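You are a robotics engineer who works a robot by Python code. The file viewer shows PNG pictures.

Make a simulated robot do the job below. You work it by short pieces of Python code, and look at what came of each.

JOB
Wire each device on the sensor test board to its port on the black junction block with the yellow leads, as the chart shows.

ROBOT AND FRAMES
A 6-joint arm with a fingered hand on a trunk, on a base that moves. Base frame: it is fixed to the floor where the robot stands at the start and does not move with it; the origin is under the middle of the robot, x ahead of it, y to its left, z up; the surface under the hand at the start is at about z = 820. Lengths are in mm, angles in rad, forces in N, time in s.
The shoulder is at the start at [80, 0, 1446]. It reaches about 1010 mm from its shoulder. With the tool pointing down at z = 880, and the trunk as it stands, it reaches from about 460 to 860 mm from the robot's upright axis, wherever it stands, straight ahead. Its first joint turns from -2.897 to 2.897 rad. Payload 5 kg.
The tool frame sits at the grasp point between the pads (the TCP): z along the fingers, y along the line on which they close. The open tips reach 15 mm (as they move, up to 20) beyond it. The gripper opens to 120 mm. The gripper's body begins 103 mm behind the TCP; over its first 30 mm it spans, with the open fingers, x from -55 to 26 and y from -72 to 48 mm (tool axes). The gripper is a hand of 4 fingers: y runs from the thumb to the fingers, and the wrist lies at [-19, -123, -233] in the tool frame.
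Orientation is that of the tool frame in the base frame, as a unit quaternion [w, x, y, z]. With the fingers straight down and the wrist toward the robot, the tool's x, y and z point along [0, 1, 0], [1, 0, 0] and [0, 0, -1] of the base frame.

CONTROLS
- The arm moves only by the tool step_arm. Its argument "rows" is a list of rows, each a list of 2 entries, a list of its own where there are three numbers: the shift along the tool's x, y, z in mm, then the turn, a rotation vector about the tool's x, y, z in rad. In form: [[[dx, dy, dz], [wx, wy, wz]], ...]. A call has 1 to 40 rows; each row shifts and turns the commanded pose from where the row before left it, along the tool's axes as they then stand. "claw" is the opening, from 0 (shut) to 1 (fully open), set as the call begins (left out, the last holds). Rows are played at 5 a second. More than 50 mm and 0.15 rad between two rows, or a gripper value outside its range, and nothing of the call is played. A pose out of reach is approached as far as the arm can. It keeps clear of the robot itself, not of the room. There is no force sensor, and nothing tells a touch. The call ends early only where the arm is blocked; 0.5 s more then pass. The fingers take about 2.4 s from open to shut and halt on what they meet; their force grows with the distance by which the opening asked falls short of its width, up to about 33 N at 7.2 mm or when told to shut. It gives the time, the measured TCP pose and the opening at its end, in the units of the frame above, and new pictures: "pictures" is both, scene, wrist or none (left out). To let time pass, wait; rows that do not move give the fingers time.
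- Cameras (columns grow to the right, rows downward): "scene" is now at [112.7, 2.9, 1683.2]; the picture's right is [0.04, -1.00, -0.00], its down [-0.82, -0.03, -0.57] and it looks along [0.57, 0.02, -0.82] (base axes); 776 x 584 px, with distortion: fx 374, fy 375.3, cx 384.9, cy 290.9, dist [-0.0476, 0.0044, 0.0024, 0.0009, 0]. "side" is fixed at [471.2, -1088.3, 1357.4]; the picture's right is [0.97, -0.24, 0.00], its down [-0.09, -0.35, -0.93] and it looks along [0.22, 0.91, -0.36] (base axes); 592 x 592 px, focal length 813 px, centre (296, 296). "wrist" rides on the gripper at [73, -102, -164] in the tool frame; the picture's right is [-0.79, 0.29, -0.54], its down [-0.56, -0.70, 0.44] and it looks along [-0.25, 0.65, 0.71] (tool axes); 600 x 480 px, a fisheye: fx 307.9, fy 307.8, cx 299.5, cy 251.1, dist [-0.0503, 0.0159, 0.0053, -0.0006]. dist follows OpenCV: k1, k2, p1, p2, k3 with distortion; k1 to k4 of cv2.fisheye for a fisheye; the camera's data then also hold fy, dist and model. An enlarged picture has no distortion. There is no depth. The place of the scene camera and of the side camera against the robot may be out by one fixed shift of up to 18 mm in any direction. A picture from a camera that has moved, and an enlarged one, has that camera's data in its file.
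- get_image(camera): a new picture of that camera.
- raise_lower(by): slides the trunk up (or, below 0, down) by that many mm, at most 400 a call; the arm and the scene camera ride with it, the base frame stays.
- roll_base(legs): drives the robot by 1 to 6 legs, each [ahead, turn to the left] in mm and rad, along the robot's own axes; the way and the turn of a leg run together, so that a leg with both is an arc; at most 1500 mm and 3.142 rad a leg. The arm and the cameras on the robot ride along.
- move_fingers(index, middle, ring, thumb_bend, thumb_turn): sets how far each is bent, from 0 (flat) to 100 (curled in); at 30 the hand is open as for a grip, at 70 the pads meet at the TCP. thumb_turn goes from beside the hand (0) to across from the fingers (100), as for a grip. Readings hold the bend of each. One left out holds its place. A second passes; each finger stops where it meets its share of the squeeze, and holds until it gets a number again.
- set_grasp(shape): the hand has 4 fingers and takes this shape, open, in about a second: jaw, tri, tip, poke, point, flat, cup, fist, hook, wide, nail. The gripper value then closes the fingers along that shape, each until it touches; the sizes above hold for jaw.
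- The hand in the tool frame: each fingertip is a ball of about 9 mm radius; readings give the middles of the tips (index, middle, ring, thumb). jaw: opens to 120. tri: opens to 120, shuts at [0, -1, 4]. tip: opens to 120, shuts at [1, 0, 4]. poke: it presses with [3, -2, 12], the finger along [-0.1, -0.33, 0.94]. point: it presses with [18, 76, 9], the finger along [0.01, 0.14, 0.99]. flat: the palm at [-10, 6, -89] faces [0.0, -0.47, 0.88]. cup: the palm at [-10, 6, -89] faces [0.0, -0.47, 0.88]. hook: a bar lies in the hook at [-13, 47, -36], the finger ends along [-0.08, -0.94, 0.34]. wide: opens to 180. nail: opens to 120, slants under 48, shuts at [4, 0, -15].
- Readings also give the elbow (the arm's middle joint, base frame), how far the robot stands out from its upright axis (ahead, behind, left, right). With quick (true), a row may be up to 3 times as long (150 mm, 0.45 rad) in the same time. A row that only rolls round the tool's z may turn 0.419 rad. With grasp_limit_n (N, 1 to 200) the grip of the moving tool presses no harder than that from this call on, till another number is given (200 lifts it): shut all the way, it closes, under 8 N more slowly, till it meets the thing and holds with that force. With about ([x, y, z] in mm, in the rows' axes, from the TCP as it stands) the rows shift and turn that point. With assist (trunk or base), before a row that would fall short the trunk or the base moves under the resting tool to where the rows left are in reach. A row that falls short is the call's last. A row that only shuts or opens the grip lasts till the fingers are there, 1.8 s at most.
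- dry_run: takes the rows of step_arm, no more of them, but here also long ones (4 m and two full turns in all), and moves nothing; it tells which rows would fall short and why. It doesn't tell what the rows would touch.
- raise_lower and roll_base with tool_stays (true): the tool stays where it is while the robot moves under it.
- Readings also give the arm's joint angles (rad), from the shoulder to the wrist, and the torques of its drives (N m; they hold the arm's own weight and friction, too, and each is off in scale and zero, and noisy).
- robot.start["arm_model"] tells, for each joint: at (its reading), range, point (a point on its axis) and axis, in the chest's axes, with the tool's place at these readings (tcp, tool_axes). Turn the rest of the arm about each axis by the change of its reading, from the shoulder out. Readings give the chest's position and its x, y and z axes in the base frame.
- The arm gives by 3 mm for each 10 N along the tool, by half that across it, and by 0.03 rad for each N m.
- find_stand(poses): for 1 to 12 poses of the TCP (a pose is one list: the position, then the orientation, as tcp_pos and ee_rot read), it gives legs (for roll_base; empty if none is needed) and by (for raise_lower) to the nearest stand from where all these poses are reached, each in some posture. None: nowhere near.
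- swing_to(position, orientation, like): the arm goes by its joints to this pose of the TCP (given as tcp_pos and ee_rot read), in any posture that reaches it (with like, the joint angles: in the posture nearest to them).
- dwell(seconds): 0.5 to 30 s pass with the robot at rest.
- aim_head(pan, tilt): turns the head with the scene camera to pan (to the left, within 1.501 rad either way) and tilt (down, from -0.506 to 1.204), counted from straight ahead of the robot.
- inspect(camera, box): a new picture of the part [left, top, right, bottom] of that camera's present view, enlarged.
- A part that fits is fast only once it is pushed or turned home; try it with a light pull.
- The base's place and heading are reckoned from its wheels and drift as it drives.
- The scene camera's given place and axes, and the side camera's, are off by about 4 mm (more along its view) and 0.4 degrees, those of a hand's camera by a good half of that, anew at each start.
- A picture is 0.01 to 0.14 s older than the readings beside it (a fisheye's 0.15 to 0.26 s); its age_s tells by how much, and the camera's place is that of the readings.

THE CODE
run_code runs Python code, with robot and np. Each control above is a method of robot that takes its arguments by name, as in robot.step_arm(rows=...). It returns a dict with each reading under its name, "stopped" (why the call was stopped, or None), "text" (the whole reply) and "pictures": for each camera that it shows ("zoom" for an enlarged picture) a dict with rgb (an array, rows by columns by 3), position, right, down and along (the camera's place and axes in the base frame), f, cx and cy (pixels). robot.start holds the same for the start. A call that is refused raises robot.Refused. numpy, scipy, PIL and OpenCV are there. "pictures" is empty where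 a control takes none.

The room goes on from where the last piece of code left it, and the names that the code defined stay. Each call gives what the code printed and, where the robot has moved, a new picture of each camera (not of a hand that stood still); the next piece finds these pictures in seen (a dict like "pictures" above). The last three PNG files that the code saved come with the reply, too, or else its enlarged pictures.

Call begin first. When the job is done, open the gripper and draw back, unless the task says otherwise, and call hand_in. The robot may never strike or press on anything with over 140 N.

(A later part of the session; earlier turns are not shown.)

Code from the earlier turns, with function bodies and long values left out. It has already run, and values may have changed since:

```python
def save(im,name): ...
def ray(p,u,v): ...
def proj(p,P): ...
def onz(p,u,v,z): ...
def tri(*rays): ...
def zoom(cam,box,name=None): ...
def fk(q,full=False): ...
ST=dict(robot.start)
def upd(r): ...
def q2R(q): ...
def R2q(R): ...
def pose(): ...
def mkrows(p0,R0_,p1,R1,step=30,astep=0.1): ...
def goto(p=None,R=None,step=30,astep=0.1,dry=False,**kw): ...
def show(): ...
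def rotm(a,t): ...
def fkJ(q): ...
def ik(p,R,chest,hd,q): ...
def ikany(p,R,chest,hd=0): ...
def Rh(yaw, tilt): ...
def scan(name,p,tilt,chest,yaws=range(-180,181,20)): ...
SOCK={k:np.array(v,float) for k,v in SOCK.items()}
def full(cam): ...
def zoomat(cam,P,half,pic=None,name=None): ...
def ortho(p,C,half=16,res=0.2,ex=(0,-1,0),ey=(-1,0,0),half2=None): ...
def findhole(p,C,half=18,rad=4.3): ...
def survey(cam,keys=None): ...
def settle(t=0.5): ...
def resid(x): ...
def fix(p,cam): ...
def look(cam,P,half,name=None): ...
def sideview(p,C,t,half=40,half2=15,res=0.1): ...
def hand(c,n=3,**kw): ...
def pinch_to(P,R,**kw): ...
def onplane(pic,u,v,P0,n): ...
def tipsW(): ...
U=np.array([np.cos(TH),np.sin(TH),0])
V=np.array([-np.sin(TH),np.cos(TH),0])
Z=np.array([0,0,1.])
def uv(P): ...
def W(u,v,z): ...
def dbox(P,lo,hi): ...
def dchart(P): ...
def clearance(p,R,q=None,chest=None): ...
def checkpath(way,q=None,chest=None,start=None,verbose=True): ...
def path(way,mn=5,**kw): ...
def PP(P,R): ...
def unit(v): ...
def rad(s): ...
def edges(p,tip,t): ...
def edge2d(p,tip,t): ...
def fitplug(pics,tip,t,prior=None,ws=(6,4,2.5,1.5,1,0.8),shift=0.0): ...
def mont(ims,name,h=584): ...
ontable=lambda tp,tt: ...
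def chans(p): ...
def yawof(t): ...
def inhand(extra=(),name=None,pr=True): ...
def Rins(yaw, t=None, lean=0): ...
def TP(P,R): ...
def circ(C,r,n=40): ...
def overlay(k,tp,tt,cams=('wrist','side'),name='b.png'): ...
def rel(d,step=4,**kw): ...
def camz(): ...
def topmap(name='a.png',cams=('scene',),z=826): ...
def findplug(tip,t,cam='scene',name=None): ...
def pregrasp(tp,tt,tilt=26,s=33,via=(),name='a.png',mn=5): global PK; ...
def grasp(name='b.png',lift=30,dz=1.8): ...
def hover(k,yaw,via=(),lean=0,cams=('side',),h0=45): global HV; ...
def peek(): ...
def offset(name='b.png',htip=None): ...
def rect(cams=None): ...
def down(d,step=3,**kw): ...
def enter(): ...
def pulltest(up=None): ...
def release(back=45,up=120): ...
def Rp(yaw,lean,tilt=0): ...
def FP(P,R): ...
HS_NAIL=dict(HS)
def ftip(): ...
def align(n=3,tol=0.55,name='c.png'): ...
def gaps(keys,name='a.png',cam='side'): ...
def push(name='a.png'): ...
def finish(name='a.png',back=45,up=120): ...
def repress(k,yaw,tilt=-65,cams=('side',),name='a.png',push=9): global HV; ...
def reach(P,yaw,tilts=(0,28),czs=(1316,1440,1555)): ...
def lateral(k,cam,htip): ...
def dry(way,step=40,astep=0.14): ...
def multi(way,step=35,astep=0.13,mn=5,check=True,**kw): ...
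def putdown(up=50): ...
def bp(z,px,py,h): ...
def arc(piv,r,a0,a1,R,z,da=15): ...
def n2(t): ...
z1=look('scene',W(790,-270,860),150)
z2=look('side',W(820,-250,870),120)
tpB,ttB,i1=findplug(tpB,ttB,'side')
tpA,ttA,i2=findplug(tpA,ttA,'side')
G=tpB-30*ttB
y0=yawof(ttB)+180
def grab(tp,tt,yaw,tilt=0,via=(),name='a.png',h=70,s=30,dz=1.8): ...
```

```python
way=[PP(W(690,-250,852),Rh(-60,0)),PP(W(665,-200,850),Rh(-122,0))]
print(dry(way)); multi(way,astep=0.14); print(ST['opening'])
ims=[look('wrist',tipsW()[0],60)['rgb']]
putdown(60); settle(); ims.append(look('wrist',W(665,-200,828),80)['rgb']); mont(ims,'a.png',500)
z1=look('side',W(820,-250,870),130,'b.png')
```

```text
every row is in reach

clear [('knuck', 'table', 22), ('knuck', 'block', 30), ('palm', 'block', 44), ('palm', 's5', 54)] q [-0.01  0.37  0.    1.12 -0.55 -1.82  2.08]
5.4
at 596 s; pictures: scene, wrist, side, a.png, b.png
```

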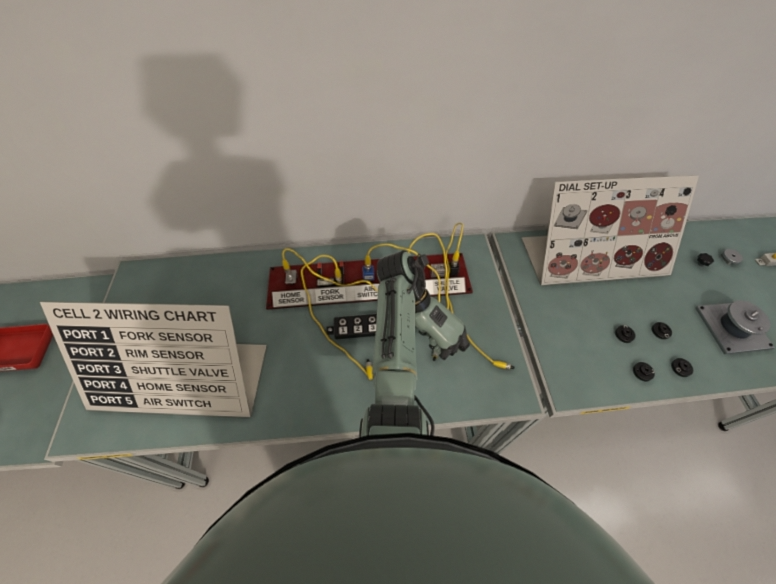

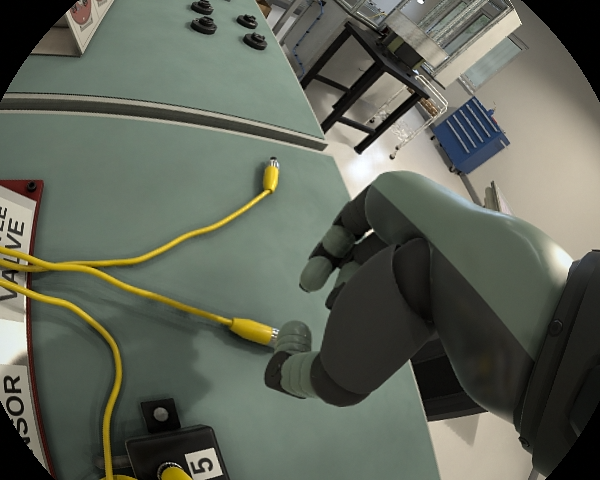

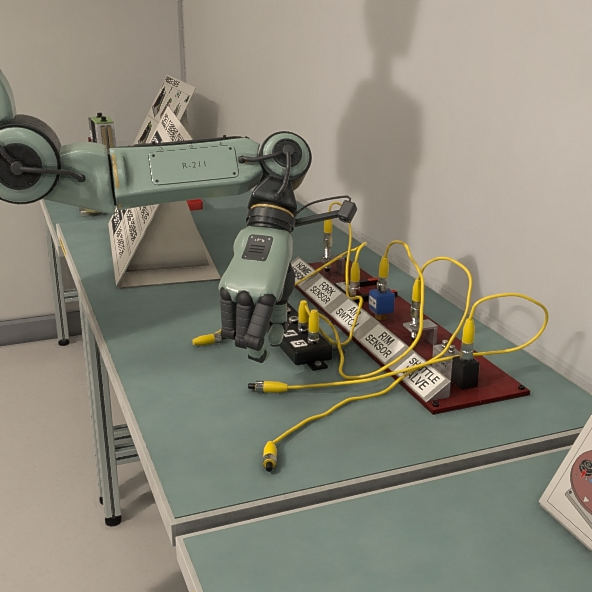

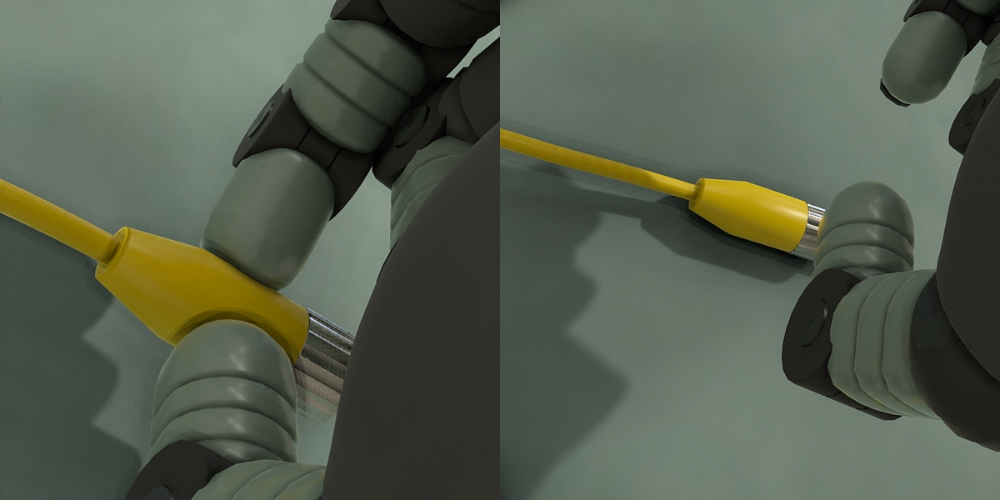

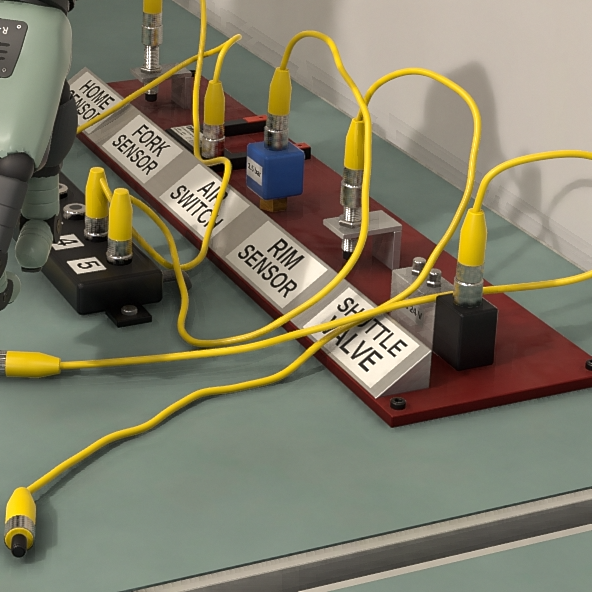

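```python
tp,tt,_=findplug(W(640,-185,827.5),unit(-0.8*U+0.55*V),'side')
G=tp-33*tt; Rg=Rh(yawof(tt),26)
way=[PP(G+110*Z,Rh(-60,0)),PP(G+130*Z,Rh(10,10))]
print(dry(way)); multi(way,astep=0.14)
upd(robot.raise_lower(by=1455-ST['chest position'][2]))
way=[PP(G+60*Z,Rg),PP(G+16*Z,Rg)]
print(dry(way+[PP(G,Rg)])); multi(way); settle()
tp,tt,ims=findplug(tp,tt,'wrist','a.png'); PK=dict(tp=tp,tt=tt,tilt=26,s=33); print(ST['chest position'],ST['joint angles'])
```

```text
plug side tip uv [ 638.79 -183.12  827.8 ] yaw 71.3 [74]
every row is in reach

clear [('knuck', 'block', 57), ('palm', 's5', 66), ('knuck', 's5', 67), ('knuck', 'table', 68)] q [ 0.48  0.1   0.    1.79  0.5  -1.45 -0.55]
every row is in reach

clear [('knuck', 'table', 12), ('knuck', 'block', 29), ('palm', 'table', 48), ('knuck', 's5', 49)] q [ 0.45  0.73  0.    0.5   0.59 -1.73 -1.6 ]
plug wrist tip uv [ 636.7  -183.54  827.8 ] yaw 70.7 [51]
[131.2, -0.5, 1456.1] [0.454, 0.731, 0.0, 0.501, 0.592, -1.733, -1.599]
at 604 s; pictures: scene, wrist, side, a.png
```

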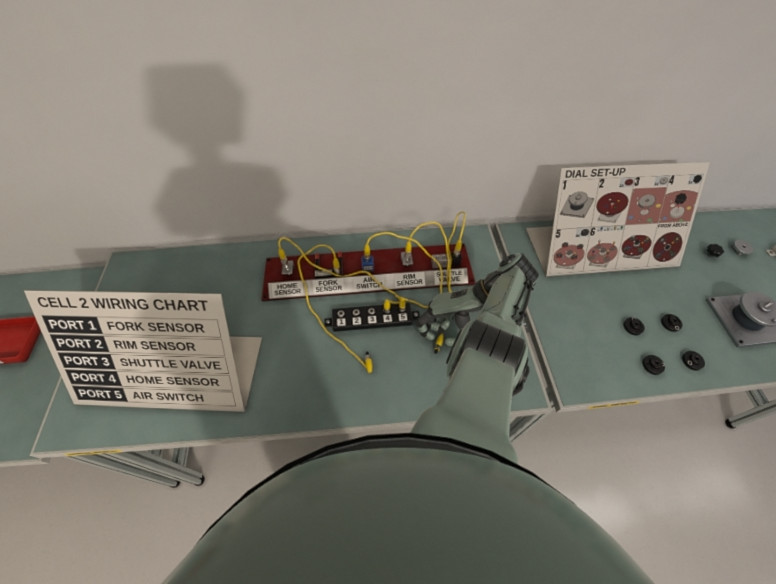

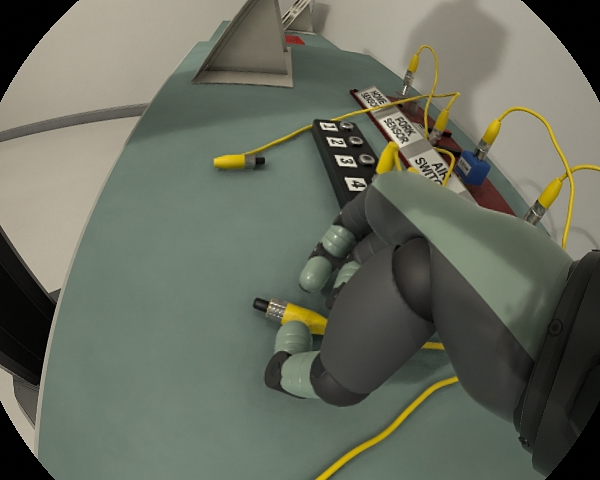

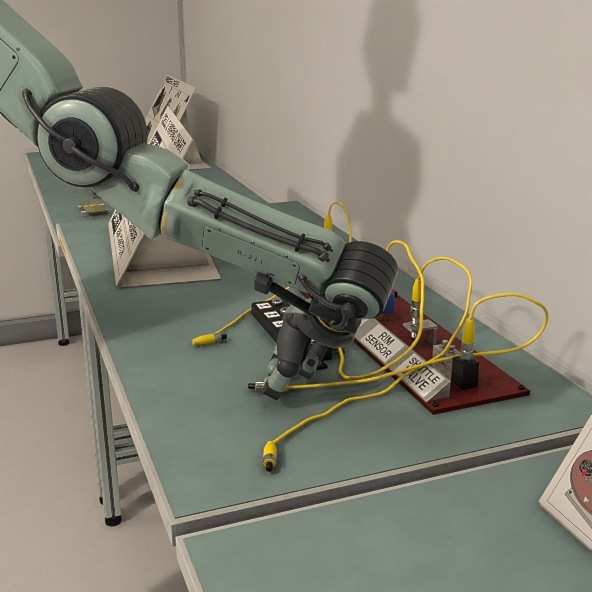

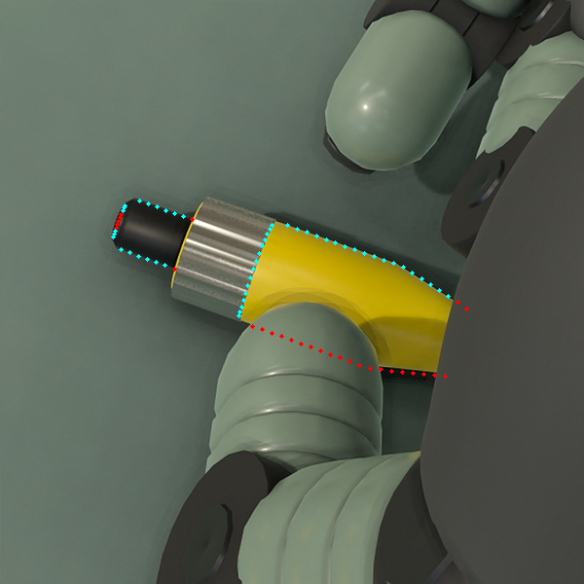

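```python
upd(robot.raise_lower(by=-22,tool_stays=True)); settle(); print(ST['chest position'],ST['joint angles'])
tp,tt,ims=findplug(tp,tt,'wrist'); PK=dict(tp=tp,tt=tt,tilt=26,s=33)
grasp()
```

```text
[130.3, 0.4, 1432.7] [0.454, 0.681, 0.0, 0.67, 0.606, -1.829, -1.531]
plug wrist tip uv [ 636.56 -183.45  827.8 ] yaw 70.7 [52]
down: tips z 829.3 831.5 [[3.8, 22.1, -14.3], [-10.6, -4.7, -55.5], [-33.1, -9.5, -66.2], [3.1, -23.1, -16.8]] [0.22, 24.45, -0.75, 6.16, 1.15, -0.52, 0.0]
shut: tips z 829.7 831.9 10.8
inhand tip [33.76 -4.07 -0.16] tilt xz 24.6 xy -2.1 s 33.2 t [-0.96  0.29  0.02] [49] open 10.8
inhand tip [31.93 -9.19 -1.52] tilt xz 22.2 xy -8.1 s 31.3 t [-0.98  0.19  0.07] [48] open 7.5
at 611 s; pictures: scene, wrist, side, b.png
```

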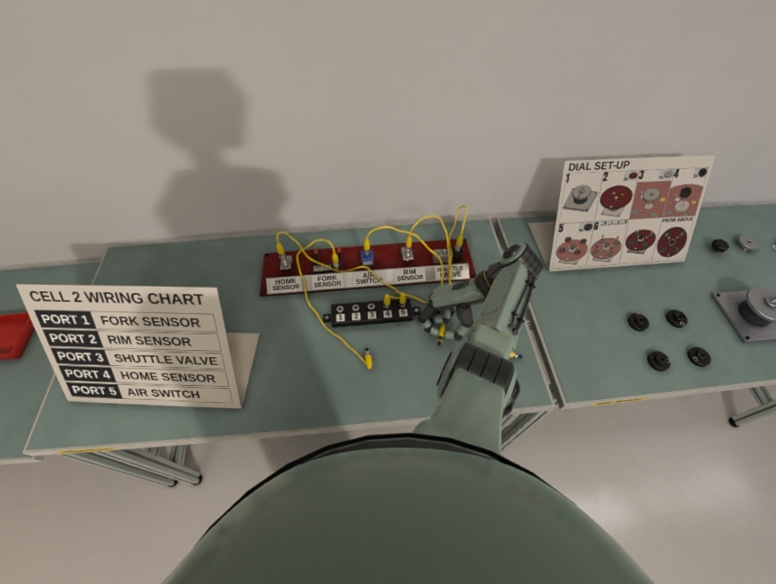

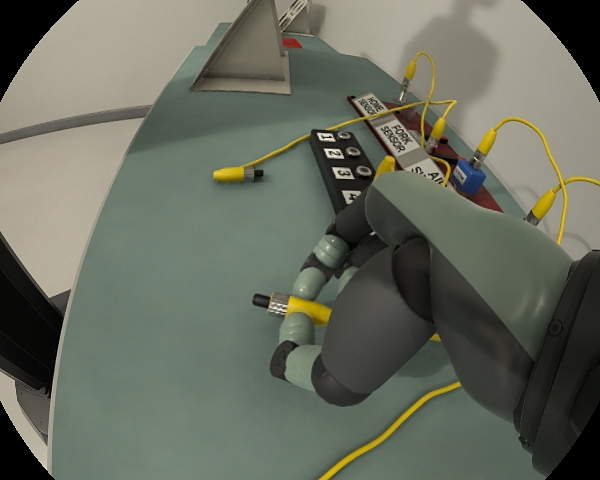

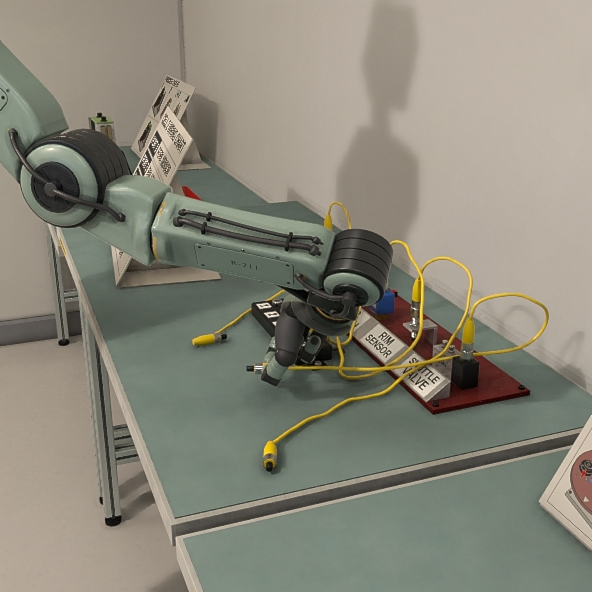

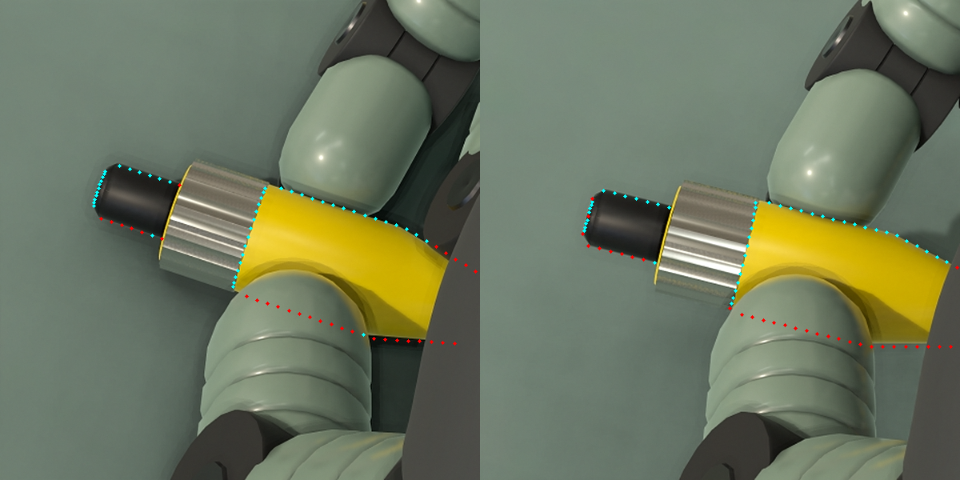

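```python
Ri=Rins(48,lean=-1.5); S=SOCK['3']
way=[PP(W(690,-195,900),Rh(60,10)),TP(W(770,-130,1020),Ri)]
print(dry(way)); multi(way)
upd(robot.raise_lower(by=1345-ST['chest position'][2]))
multi([TP(W(800,-75,928),Ri),TP(W(795,-34,905),Ri)]); settle()
tp,tt,ims=inhand(extra=('side',),name='a.png'); print(uv(tp),ST['chest position'])
look('side',W(800,-130,890),150,'b.png');
```

```text
every row is in reach

clear [('knuck', 'block', 34), ('knuck', 's5', 37), ('knuck', 'table', 44), ('palm', 's5', 63)] q [-0.01 -0.07  0.    2.08 -0.06 -0.63 -1.18]
clear [('knuck', 's4', 23), ('knuck', 's5', 42), ('palm', 's4', 47), ('palm', 's5', 63)] q [-0.28 -0.02  0.    1.95 -0.53 -0.63 -0.73]
inhand tip [33.07 -6.72 -1.94] tilt xz 18.8 xy -3.6 s 31.9 t [ 0.03  0.08 -1.  ] [39, 45] open 6.0
[797.66 -30.1  904.66] [130.9, 0.2, 1344.9]
at 618 s; pictures: scene, wrist, side, a.png, b.png
```

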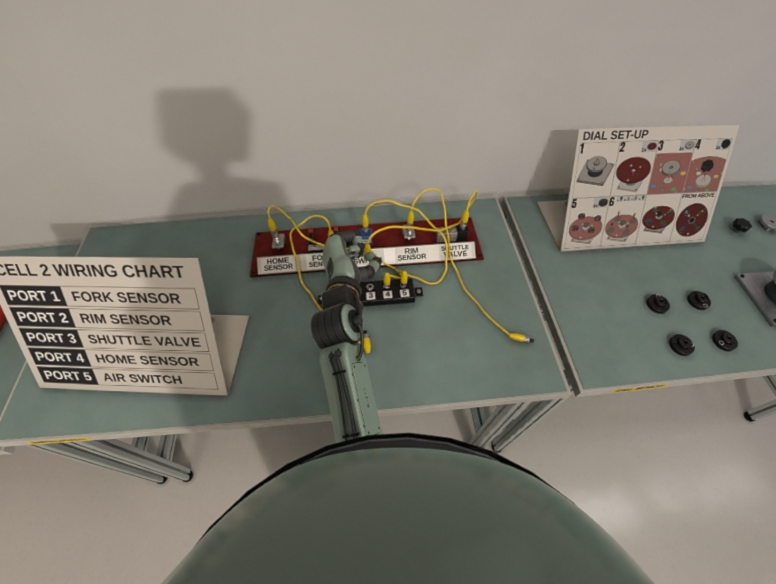

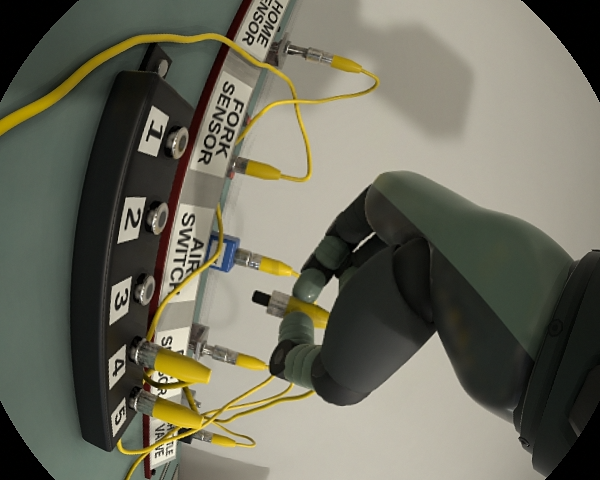

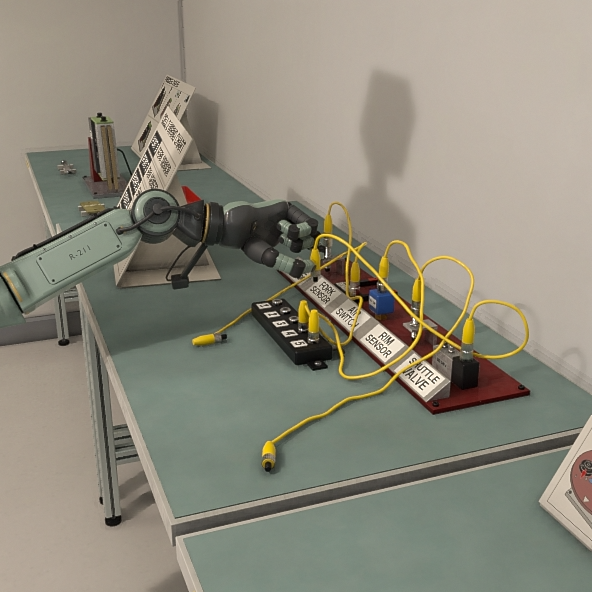

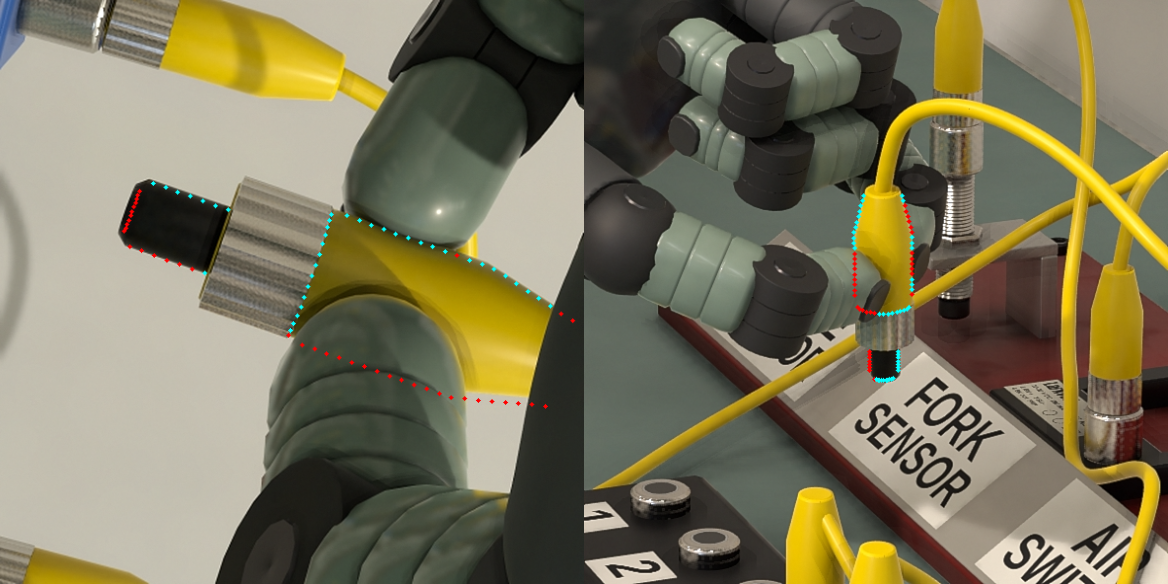

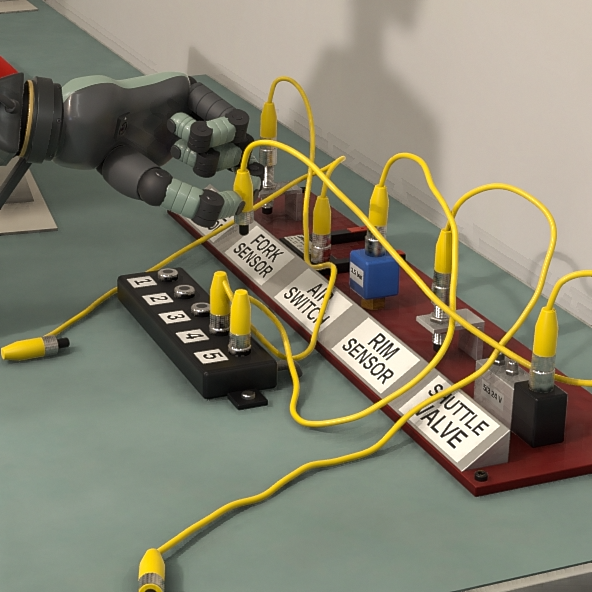

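```python
hover('3',48,h0=28,lean=1)
offset('c.png',htip=4)
```

```text
clear [('knuck', 's4', 15), ('cam', 'table', 28), ('knuck', 'block', 40), ('knuck', 's3', 43)] q [-0.32 -0.11  0.    1.92 -0.7  -0.58 -0.63]
inhand tip [31.48 -6.6  -1.68] tilt xz 19.6 xy -3.3 s 30.5 t [ 0.02 -0.01 -1.  ] [41, 44] open 6.0
off [ 0.23 -0.02 13.03]
clear [('knuck', 's4', 18), ('cam', 'table', 24), ('knuck', 'block', 30), ('knuck', 's3', 35)] q [-0.31 -0.1   0.    1.91 -0.64 -0.59 -0.66]
inhand tip [31.19 -7.2  -1.35] tilt xz 20.2 xy -3.4 s 30.4 t [-0. -0. -1.] [43, 42] open 6.0
off [ 1.63 -0.78  4.13] cam [575.44  31.98 866.15] [-0.03, 11.15, -0.66, 10.29, -0.5, 1.67, 0.05]
lateral [-0.2  2.8] offset [ 2.73 -0.37] h 4.0
at 620 s; pictures: scene, wrist, side, a.png, b.png, c.png
```

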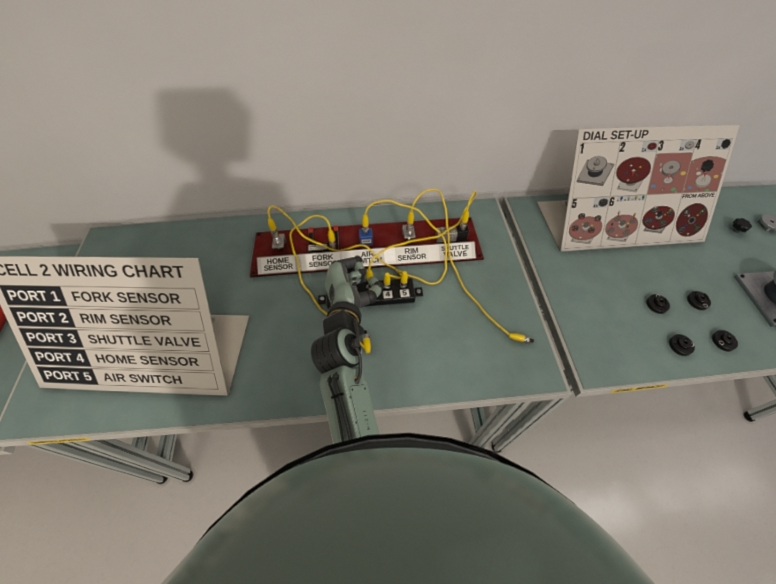

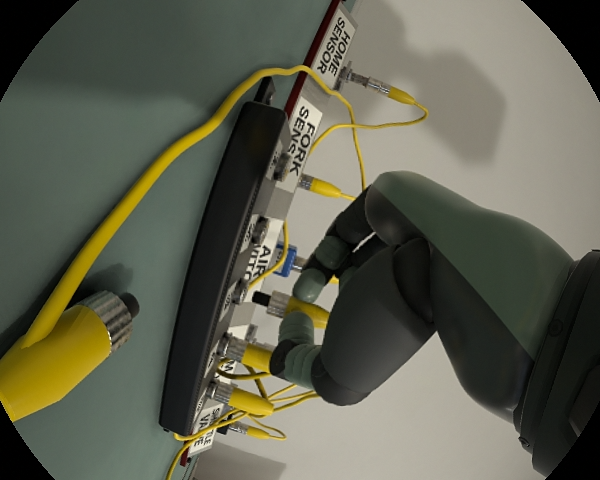

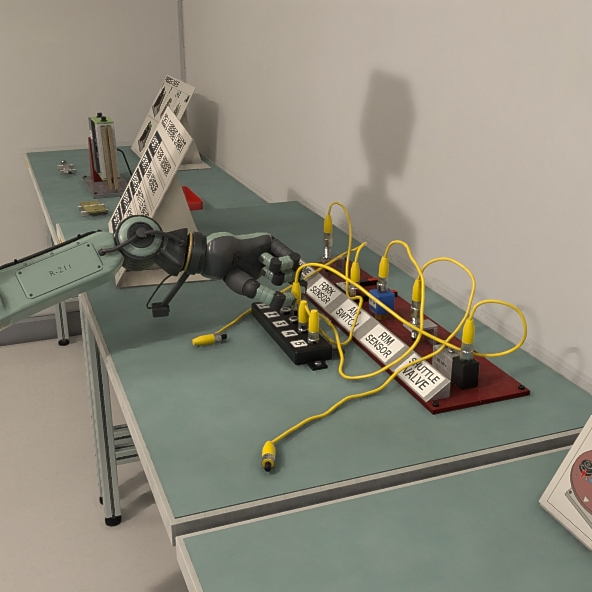

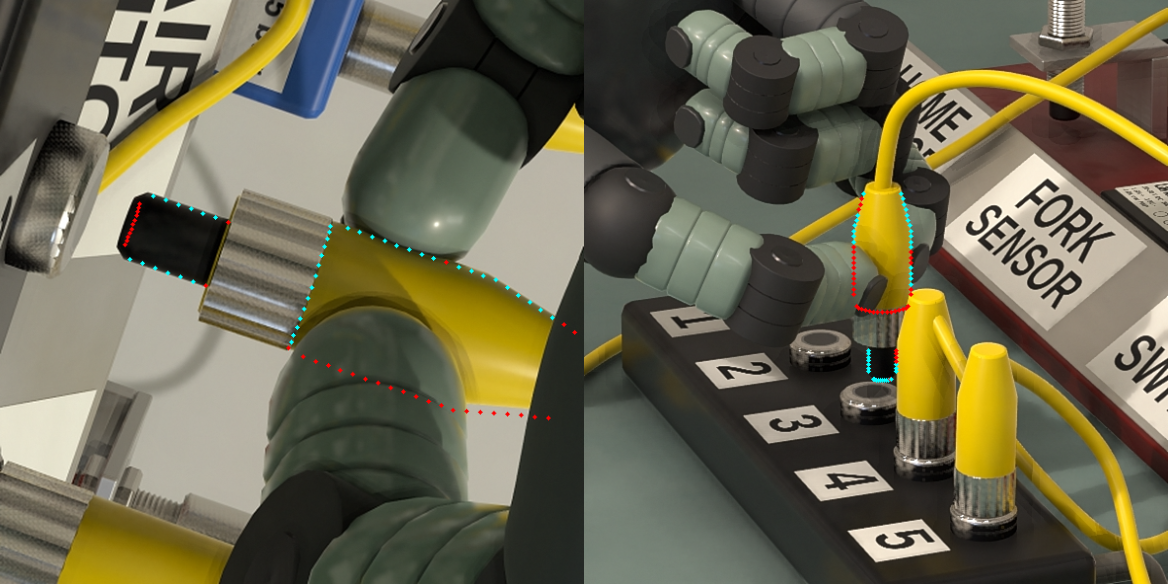

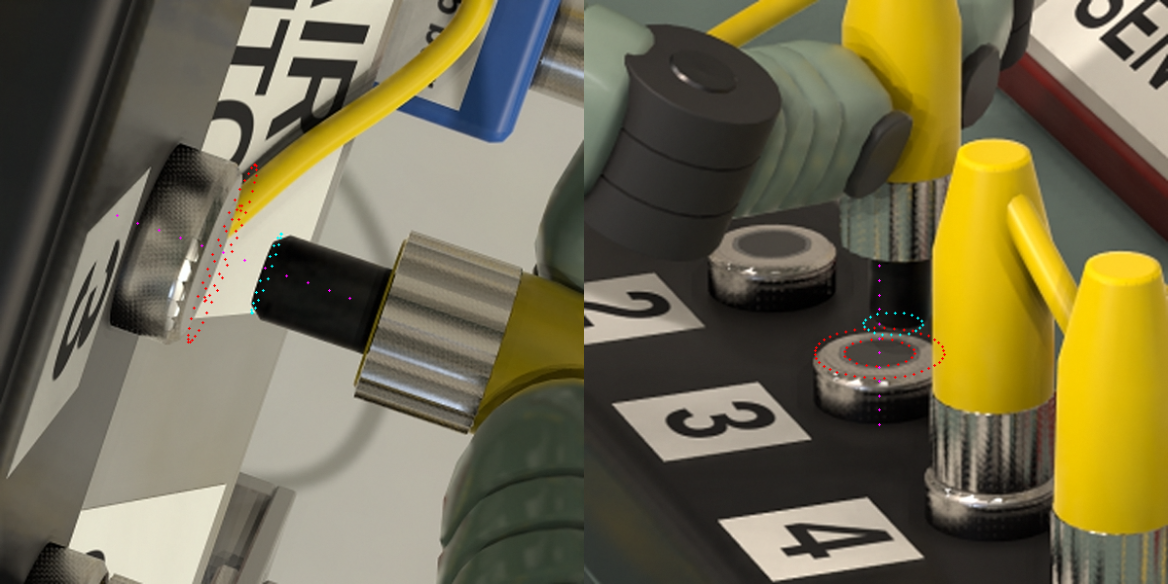

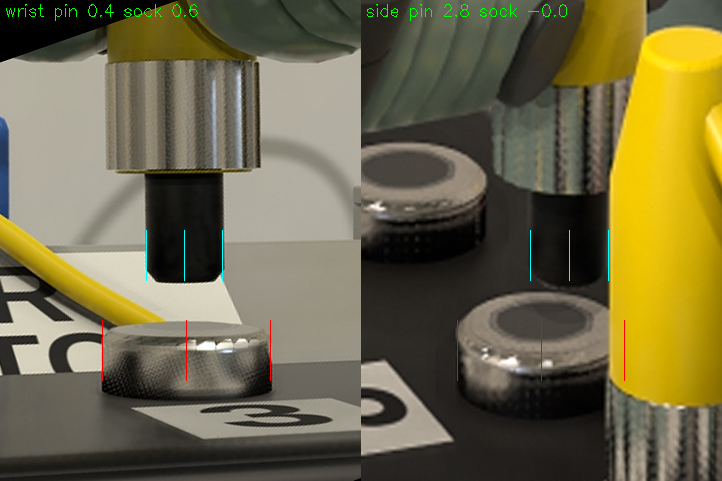

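```python
HV['h']=4.8; print(align())
```

```text
lateral [ 0.5  -0.05] offset [-0.16 -0.47] h 4.8
True
at 622 s; pictures: scene, wrist, side, c.png
```

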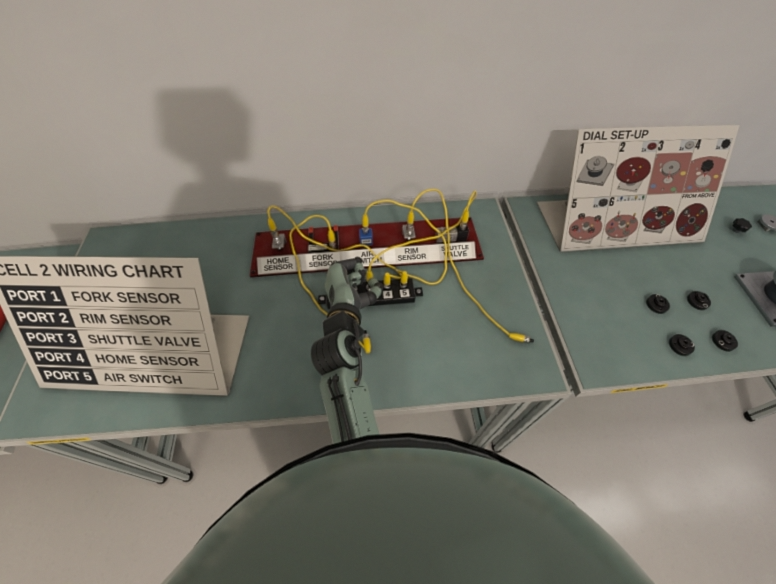

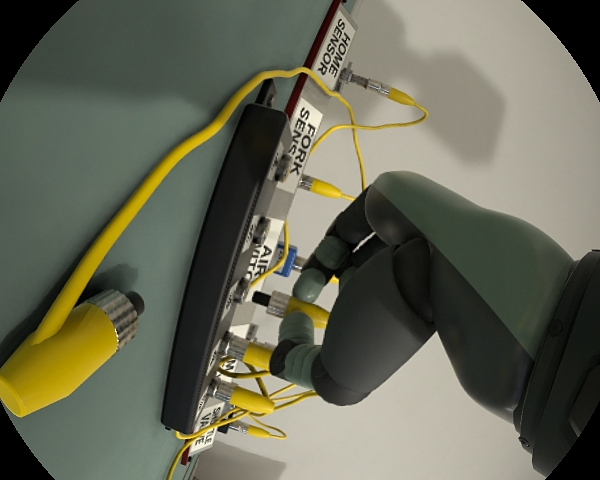

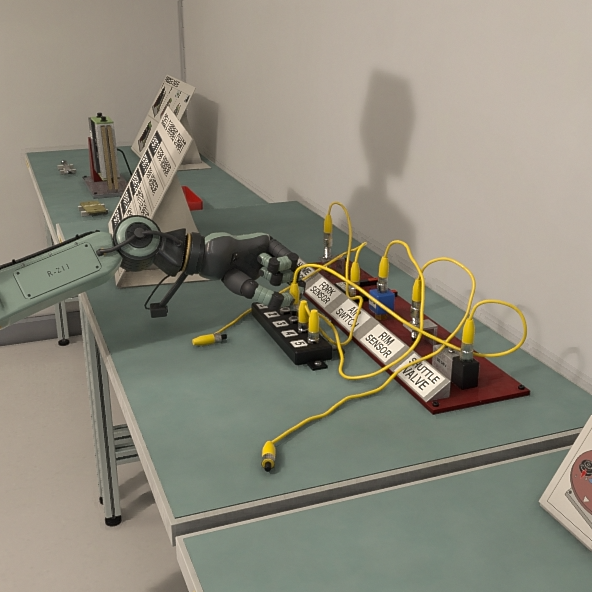

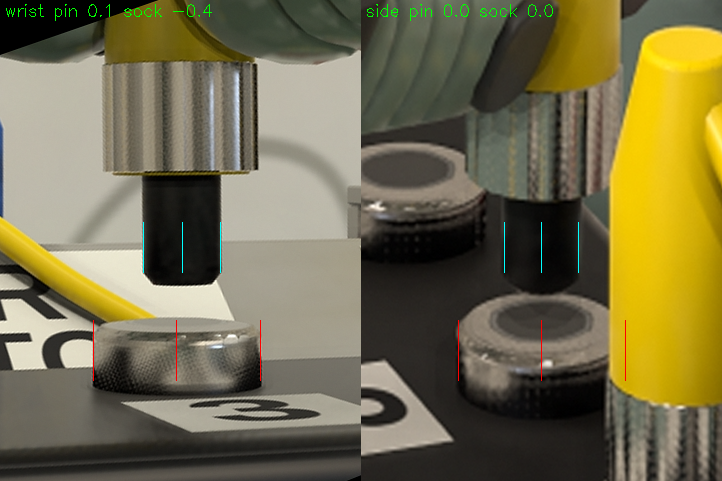

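```python
HV['h']=4.0; push()
```

```text
tq0 11.94 10.77
cmd 8 moved [-2.6 -1.1 -7.9] tq 8.92 8.64 camz 859
cmd 14 moved [ -2.1  -0.2 -11.7] tq 6.95 6.22 camz 855
cmd 20 moved [ -2.   -0.2 -15.7] tq 5.32 3.66 camz 851
cmd 22 moved [ -3.2  -0.5 -18.5] tq 5.84 4.29 camz 848
at 627 s; pictures: scene, wrist, side, a.png
```

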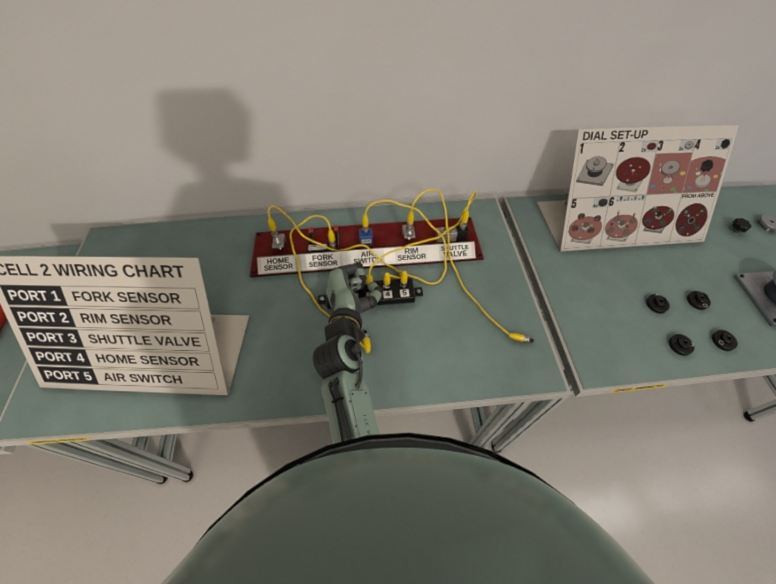

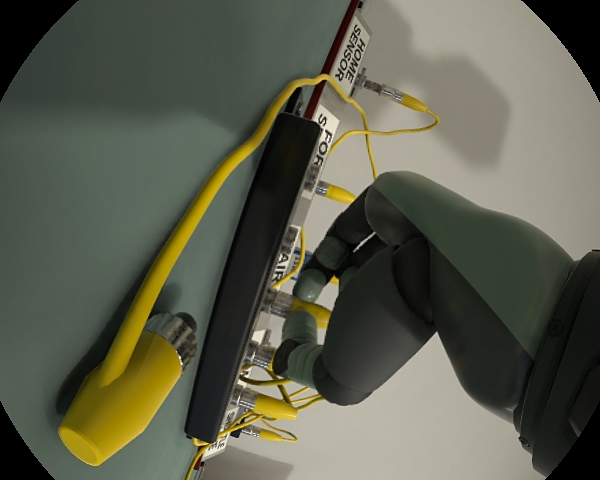

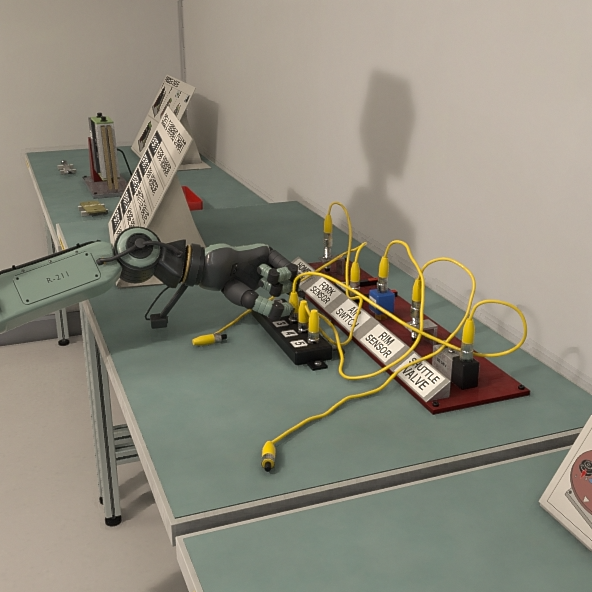

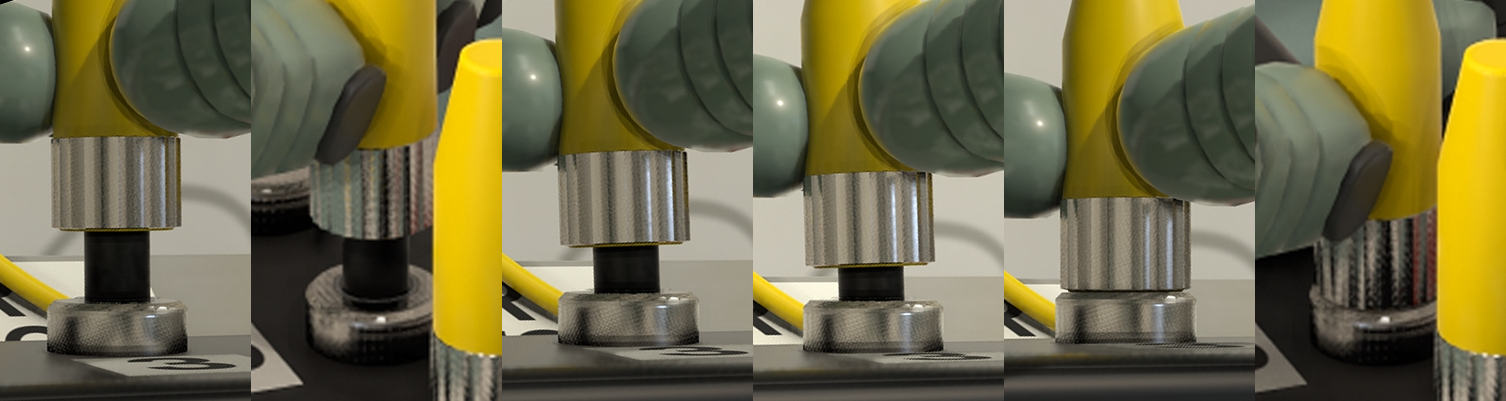

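```python
finish(up=130); gaps(['3','4','5','shut','rim','air'],'b.png')
```

```text
cmd 24 moved [ -3.2  -0.4 -18.6] tq 4.56 2.98 camz 848
cmd 16 moved [ -1.9  -1.8 -16.4] tq 13.47 11.41 camz 851
cmd 24 moved [ -0.9  -1.1 -17.8] tq 5.23 3.9 camz 848
clear [('cam', 'table', 50), ('knuck', 's3', 52), ('knuck', 's1', 53), ('knuck', 's2', 57)] q [-0.52 -0.08  0.    2.29 -0.64 -1.04 -0.79]
3 depth 10.9 [42]; 4 depth 11.0 [37]; 5 depth 10.9 [40]; shut depth 10.8 [47]; rim depth 10.9 [33]; air depth 10.5 [47];
at 636 s; pictures: scene, wrist, side, a.png, b.png
```

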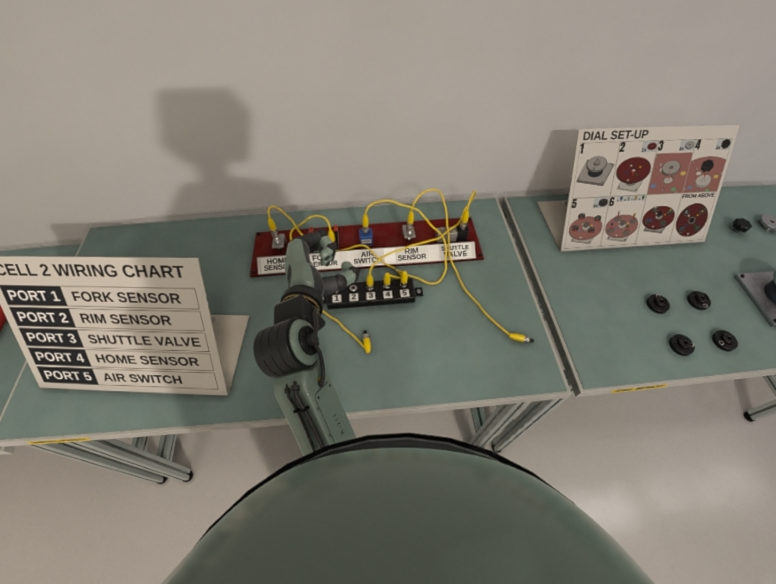

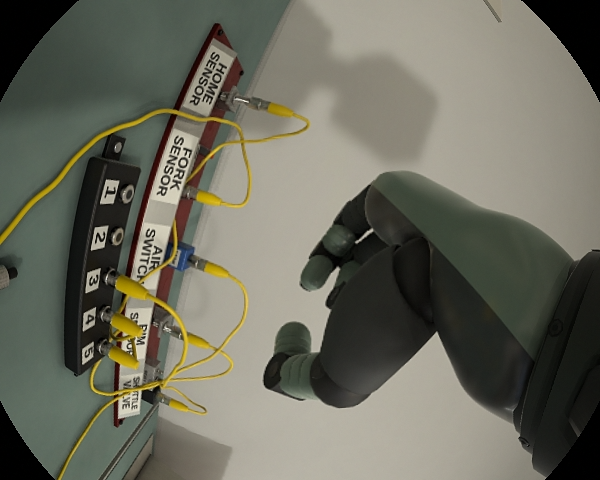

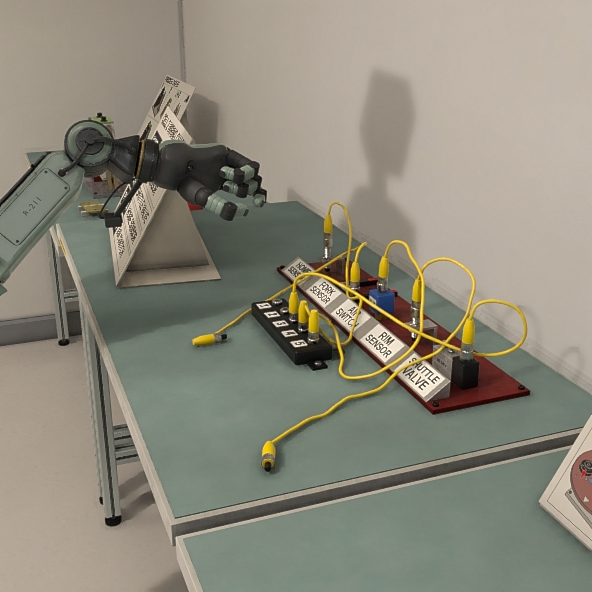

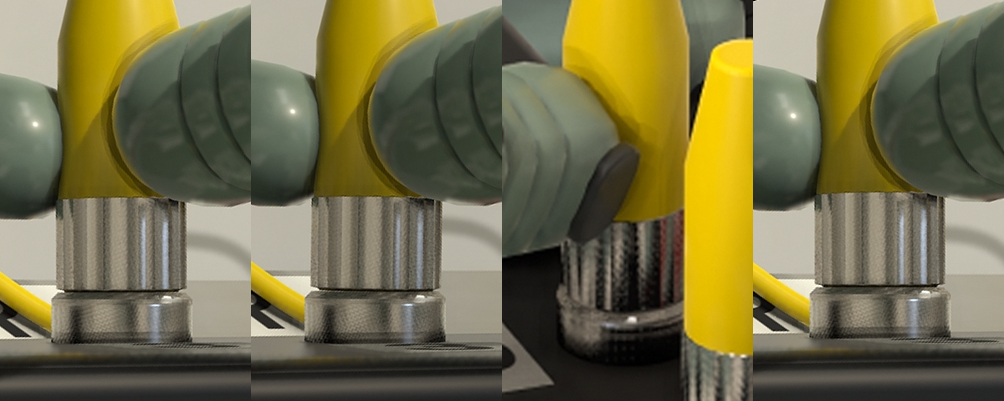

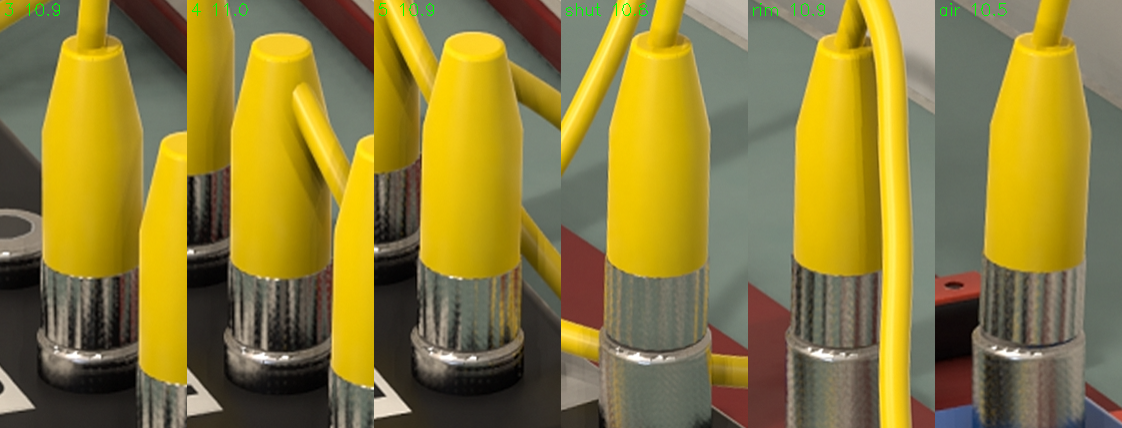

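```python
tpA,ttA,_=findplug(tpA,ttA,'scene'); tpA,ttA,_=findplug(tpA,ttA,'side')
upd(robot.raise_lower(by=1500-ST['chest position'][2])); print(uv(pose()[0]))
y0=yawof(ttA)+180; y0=(y0+180)%360-180
grab(tpA,ttA,y0,via=[PP(W(700,-200,1100),Rh(10,-10))],h=110)
```

```text
plug scene tip uv [ 597.7  -385.75  827.8 ] yaw -194.0 [77]
plug side tip uv [ 597.4  -383.98  827.79] yaw -193.9 [63]
[ 722.03   12.86 1172.7 ]
clear [('knuck', 'table', 20), ('palm', 'table', 57), ('cam', 'table', 160), ('knuck', 'board', 185)] q [ 0.71  0.08  0.    1.51  0.33 -1.03 -0.56]
plug wrist tip uv [ 596.42 -384.66  827.79] yaw -194.8 [36]
tips z 829.5 830.0 9.4
8.3
at 649 s; pictures: scene, wrist, side, a.png
```

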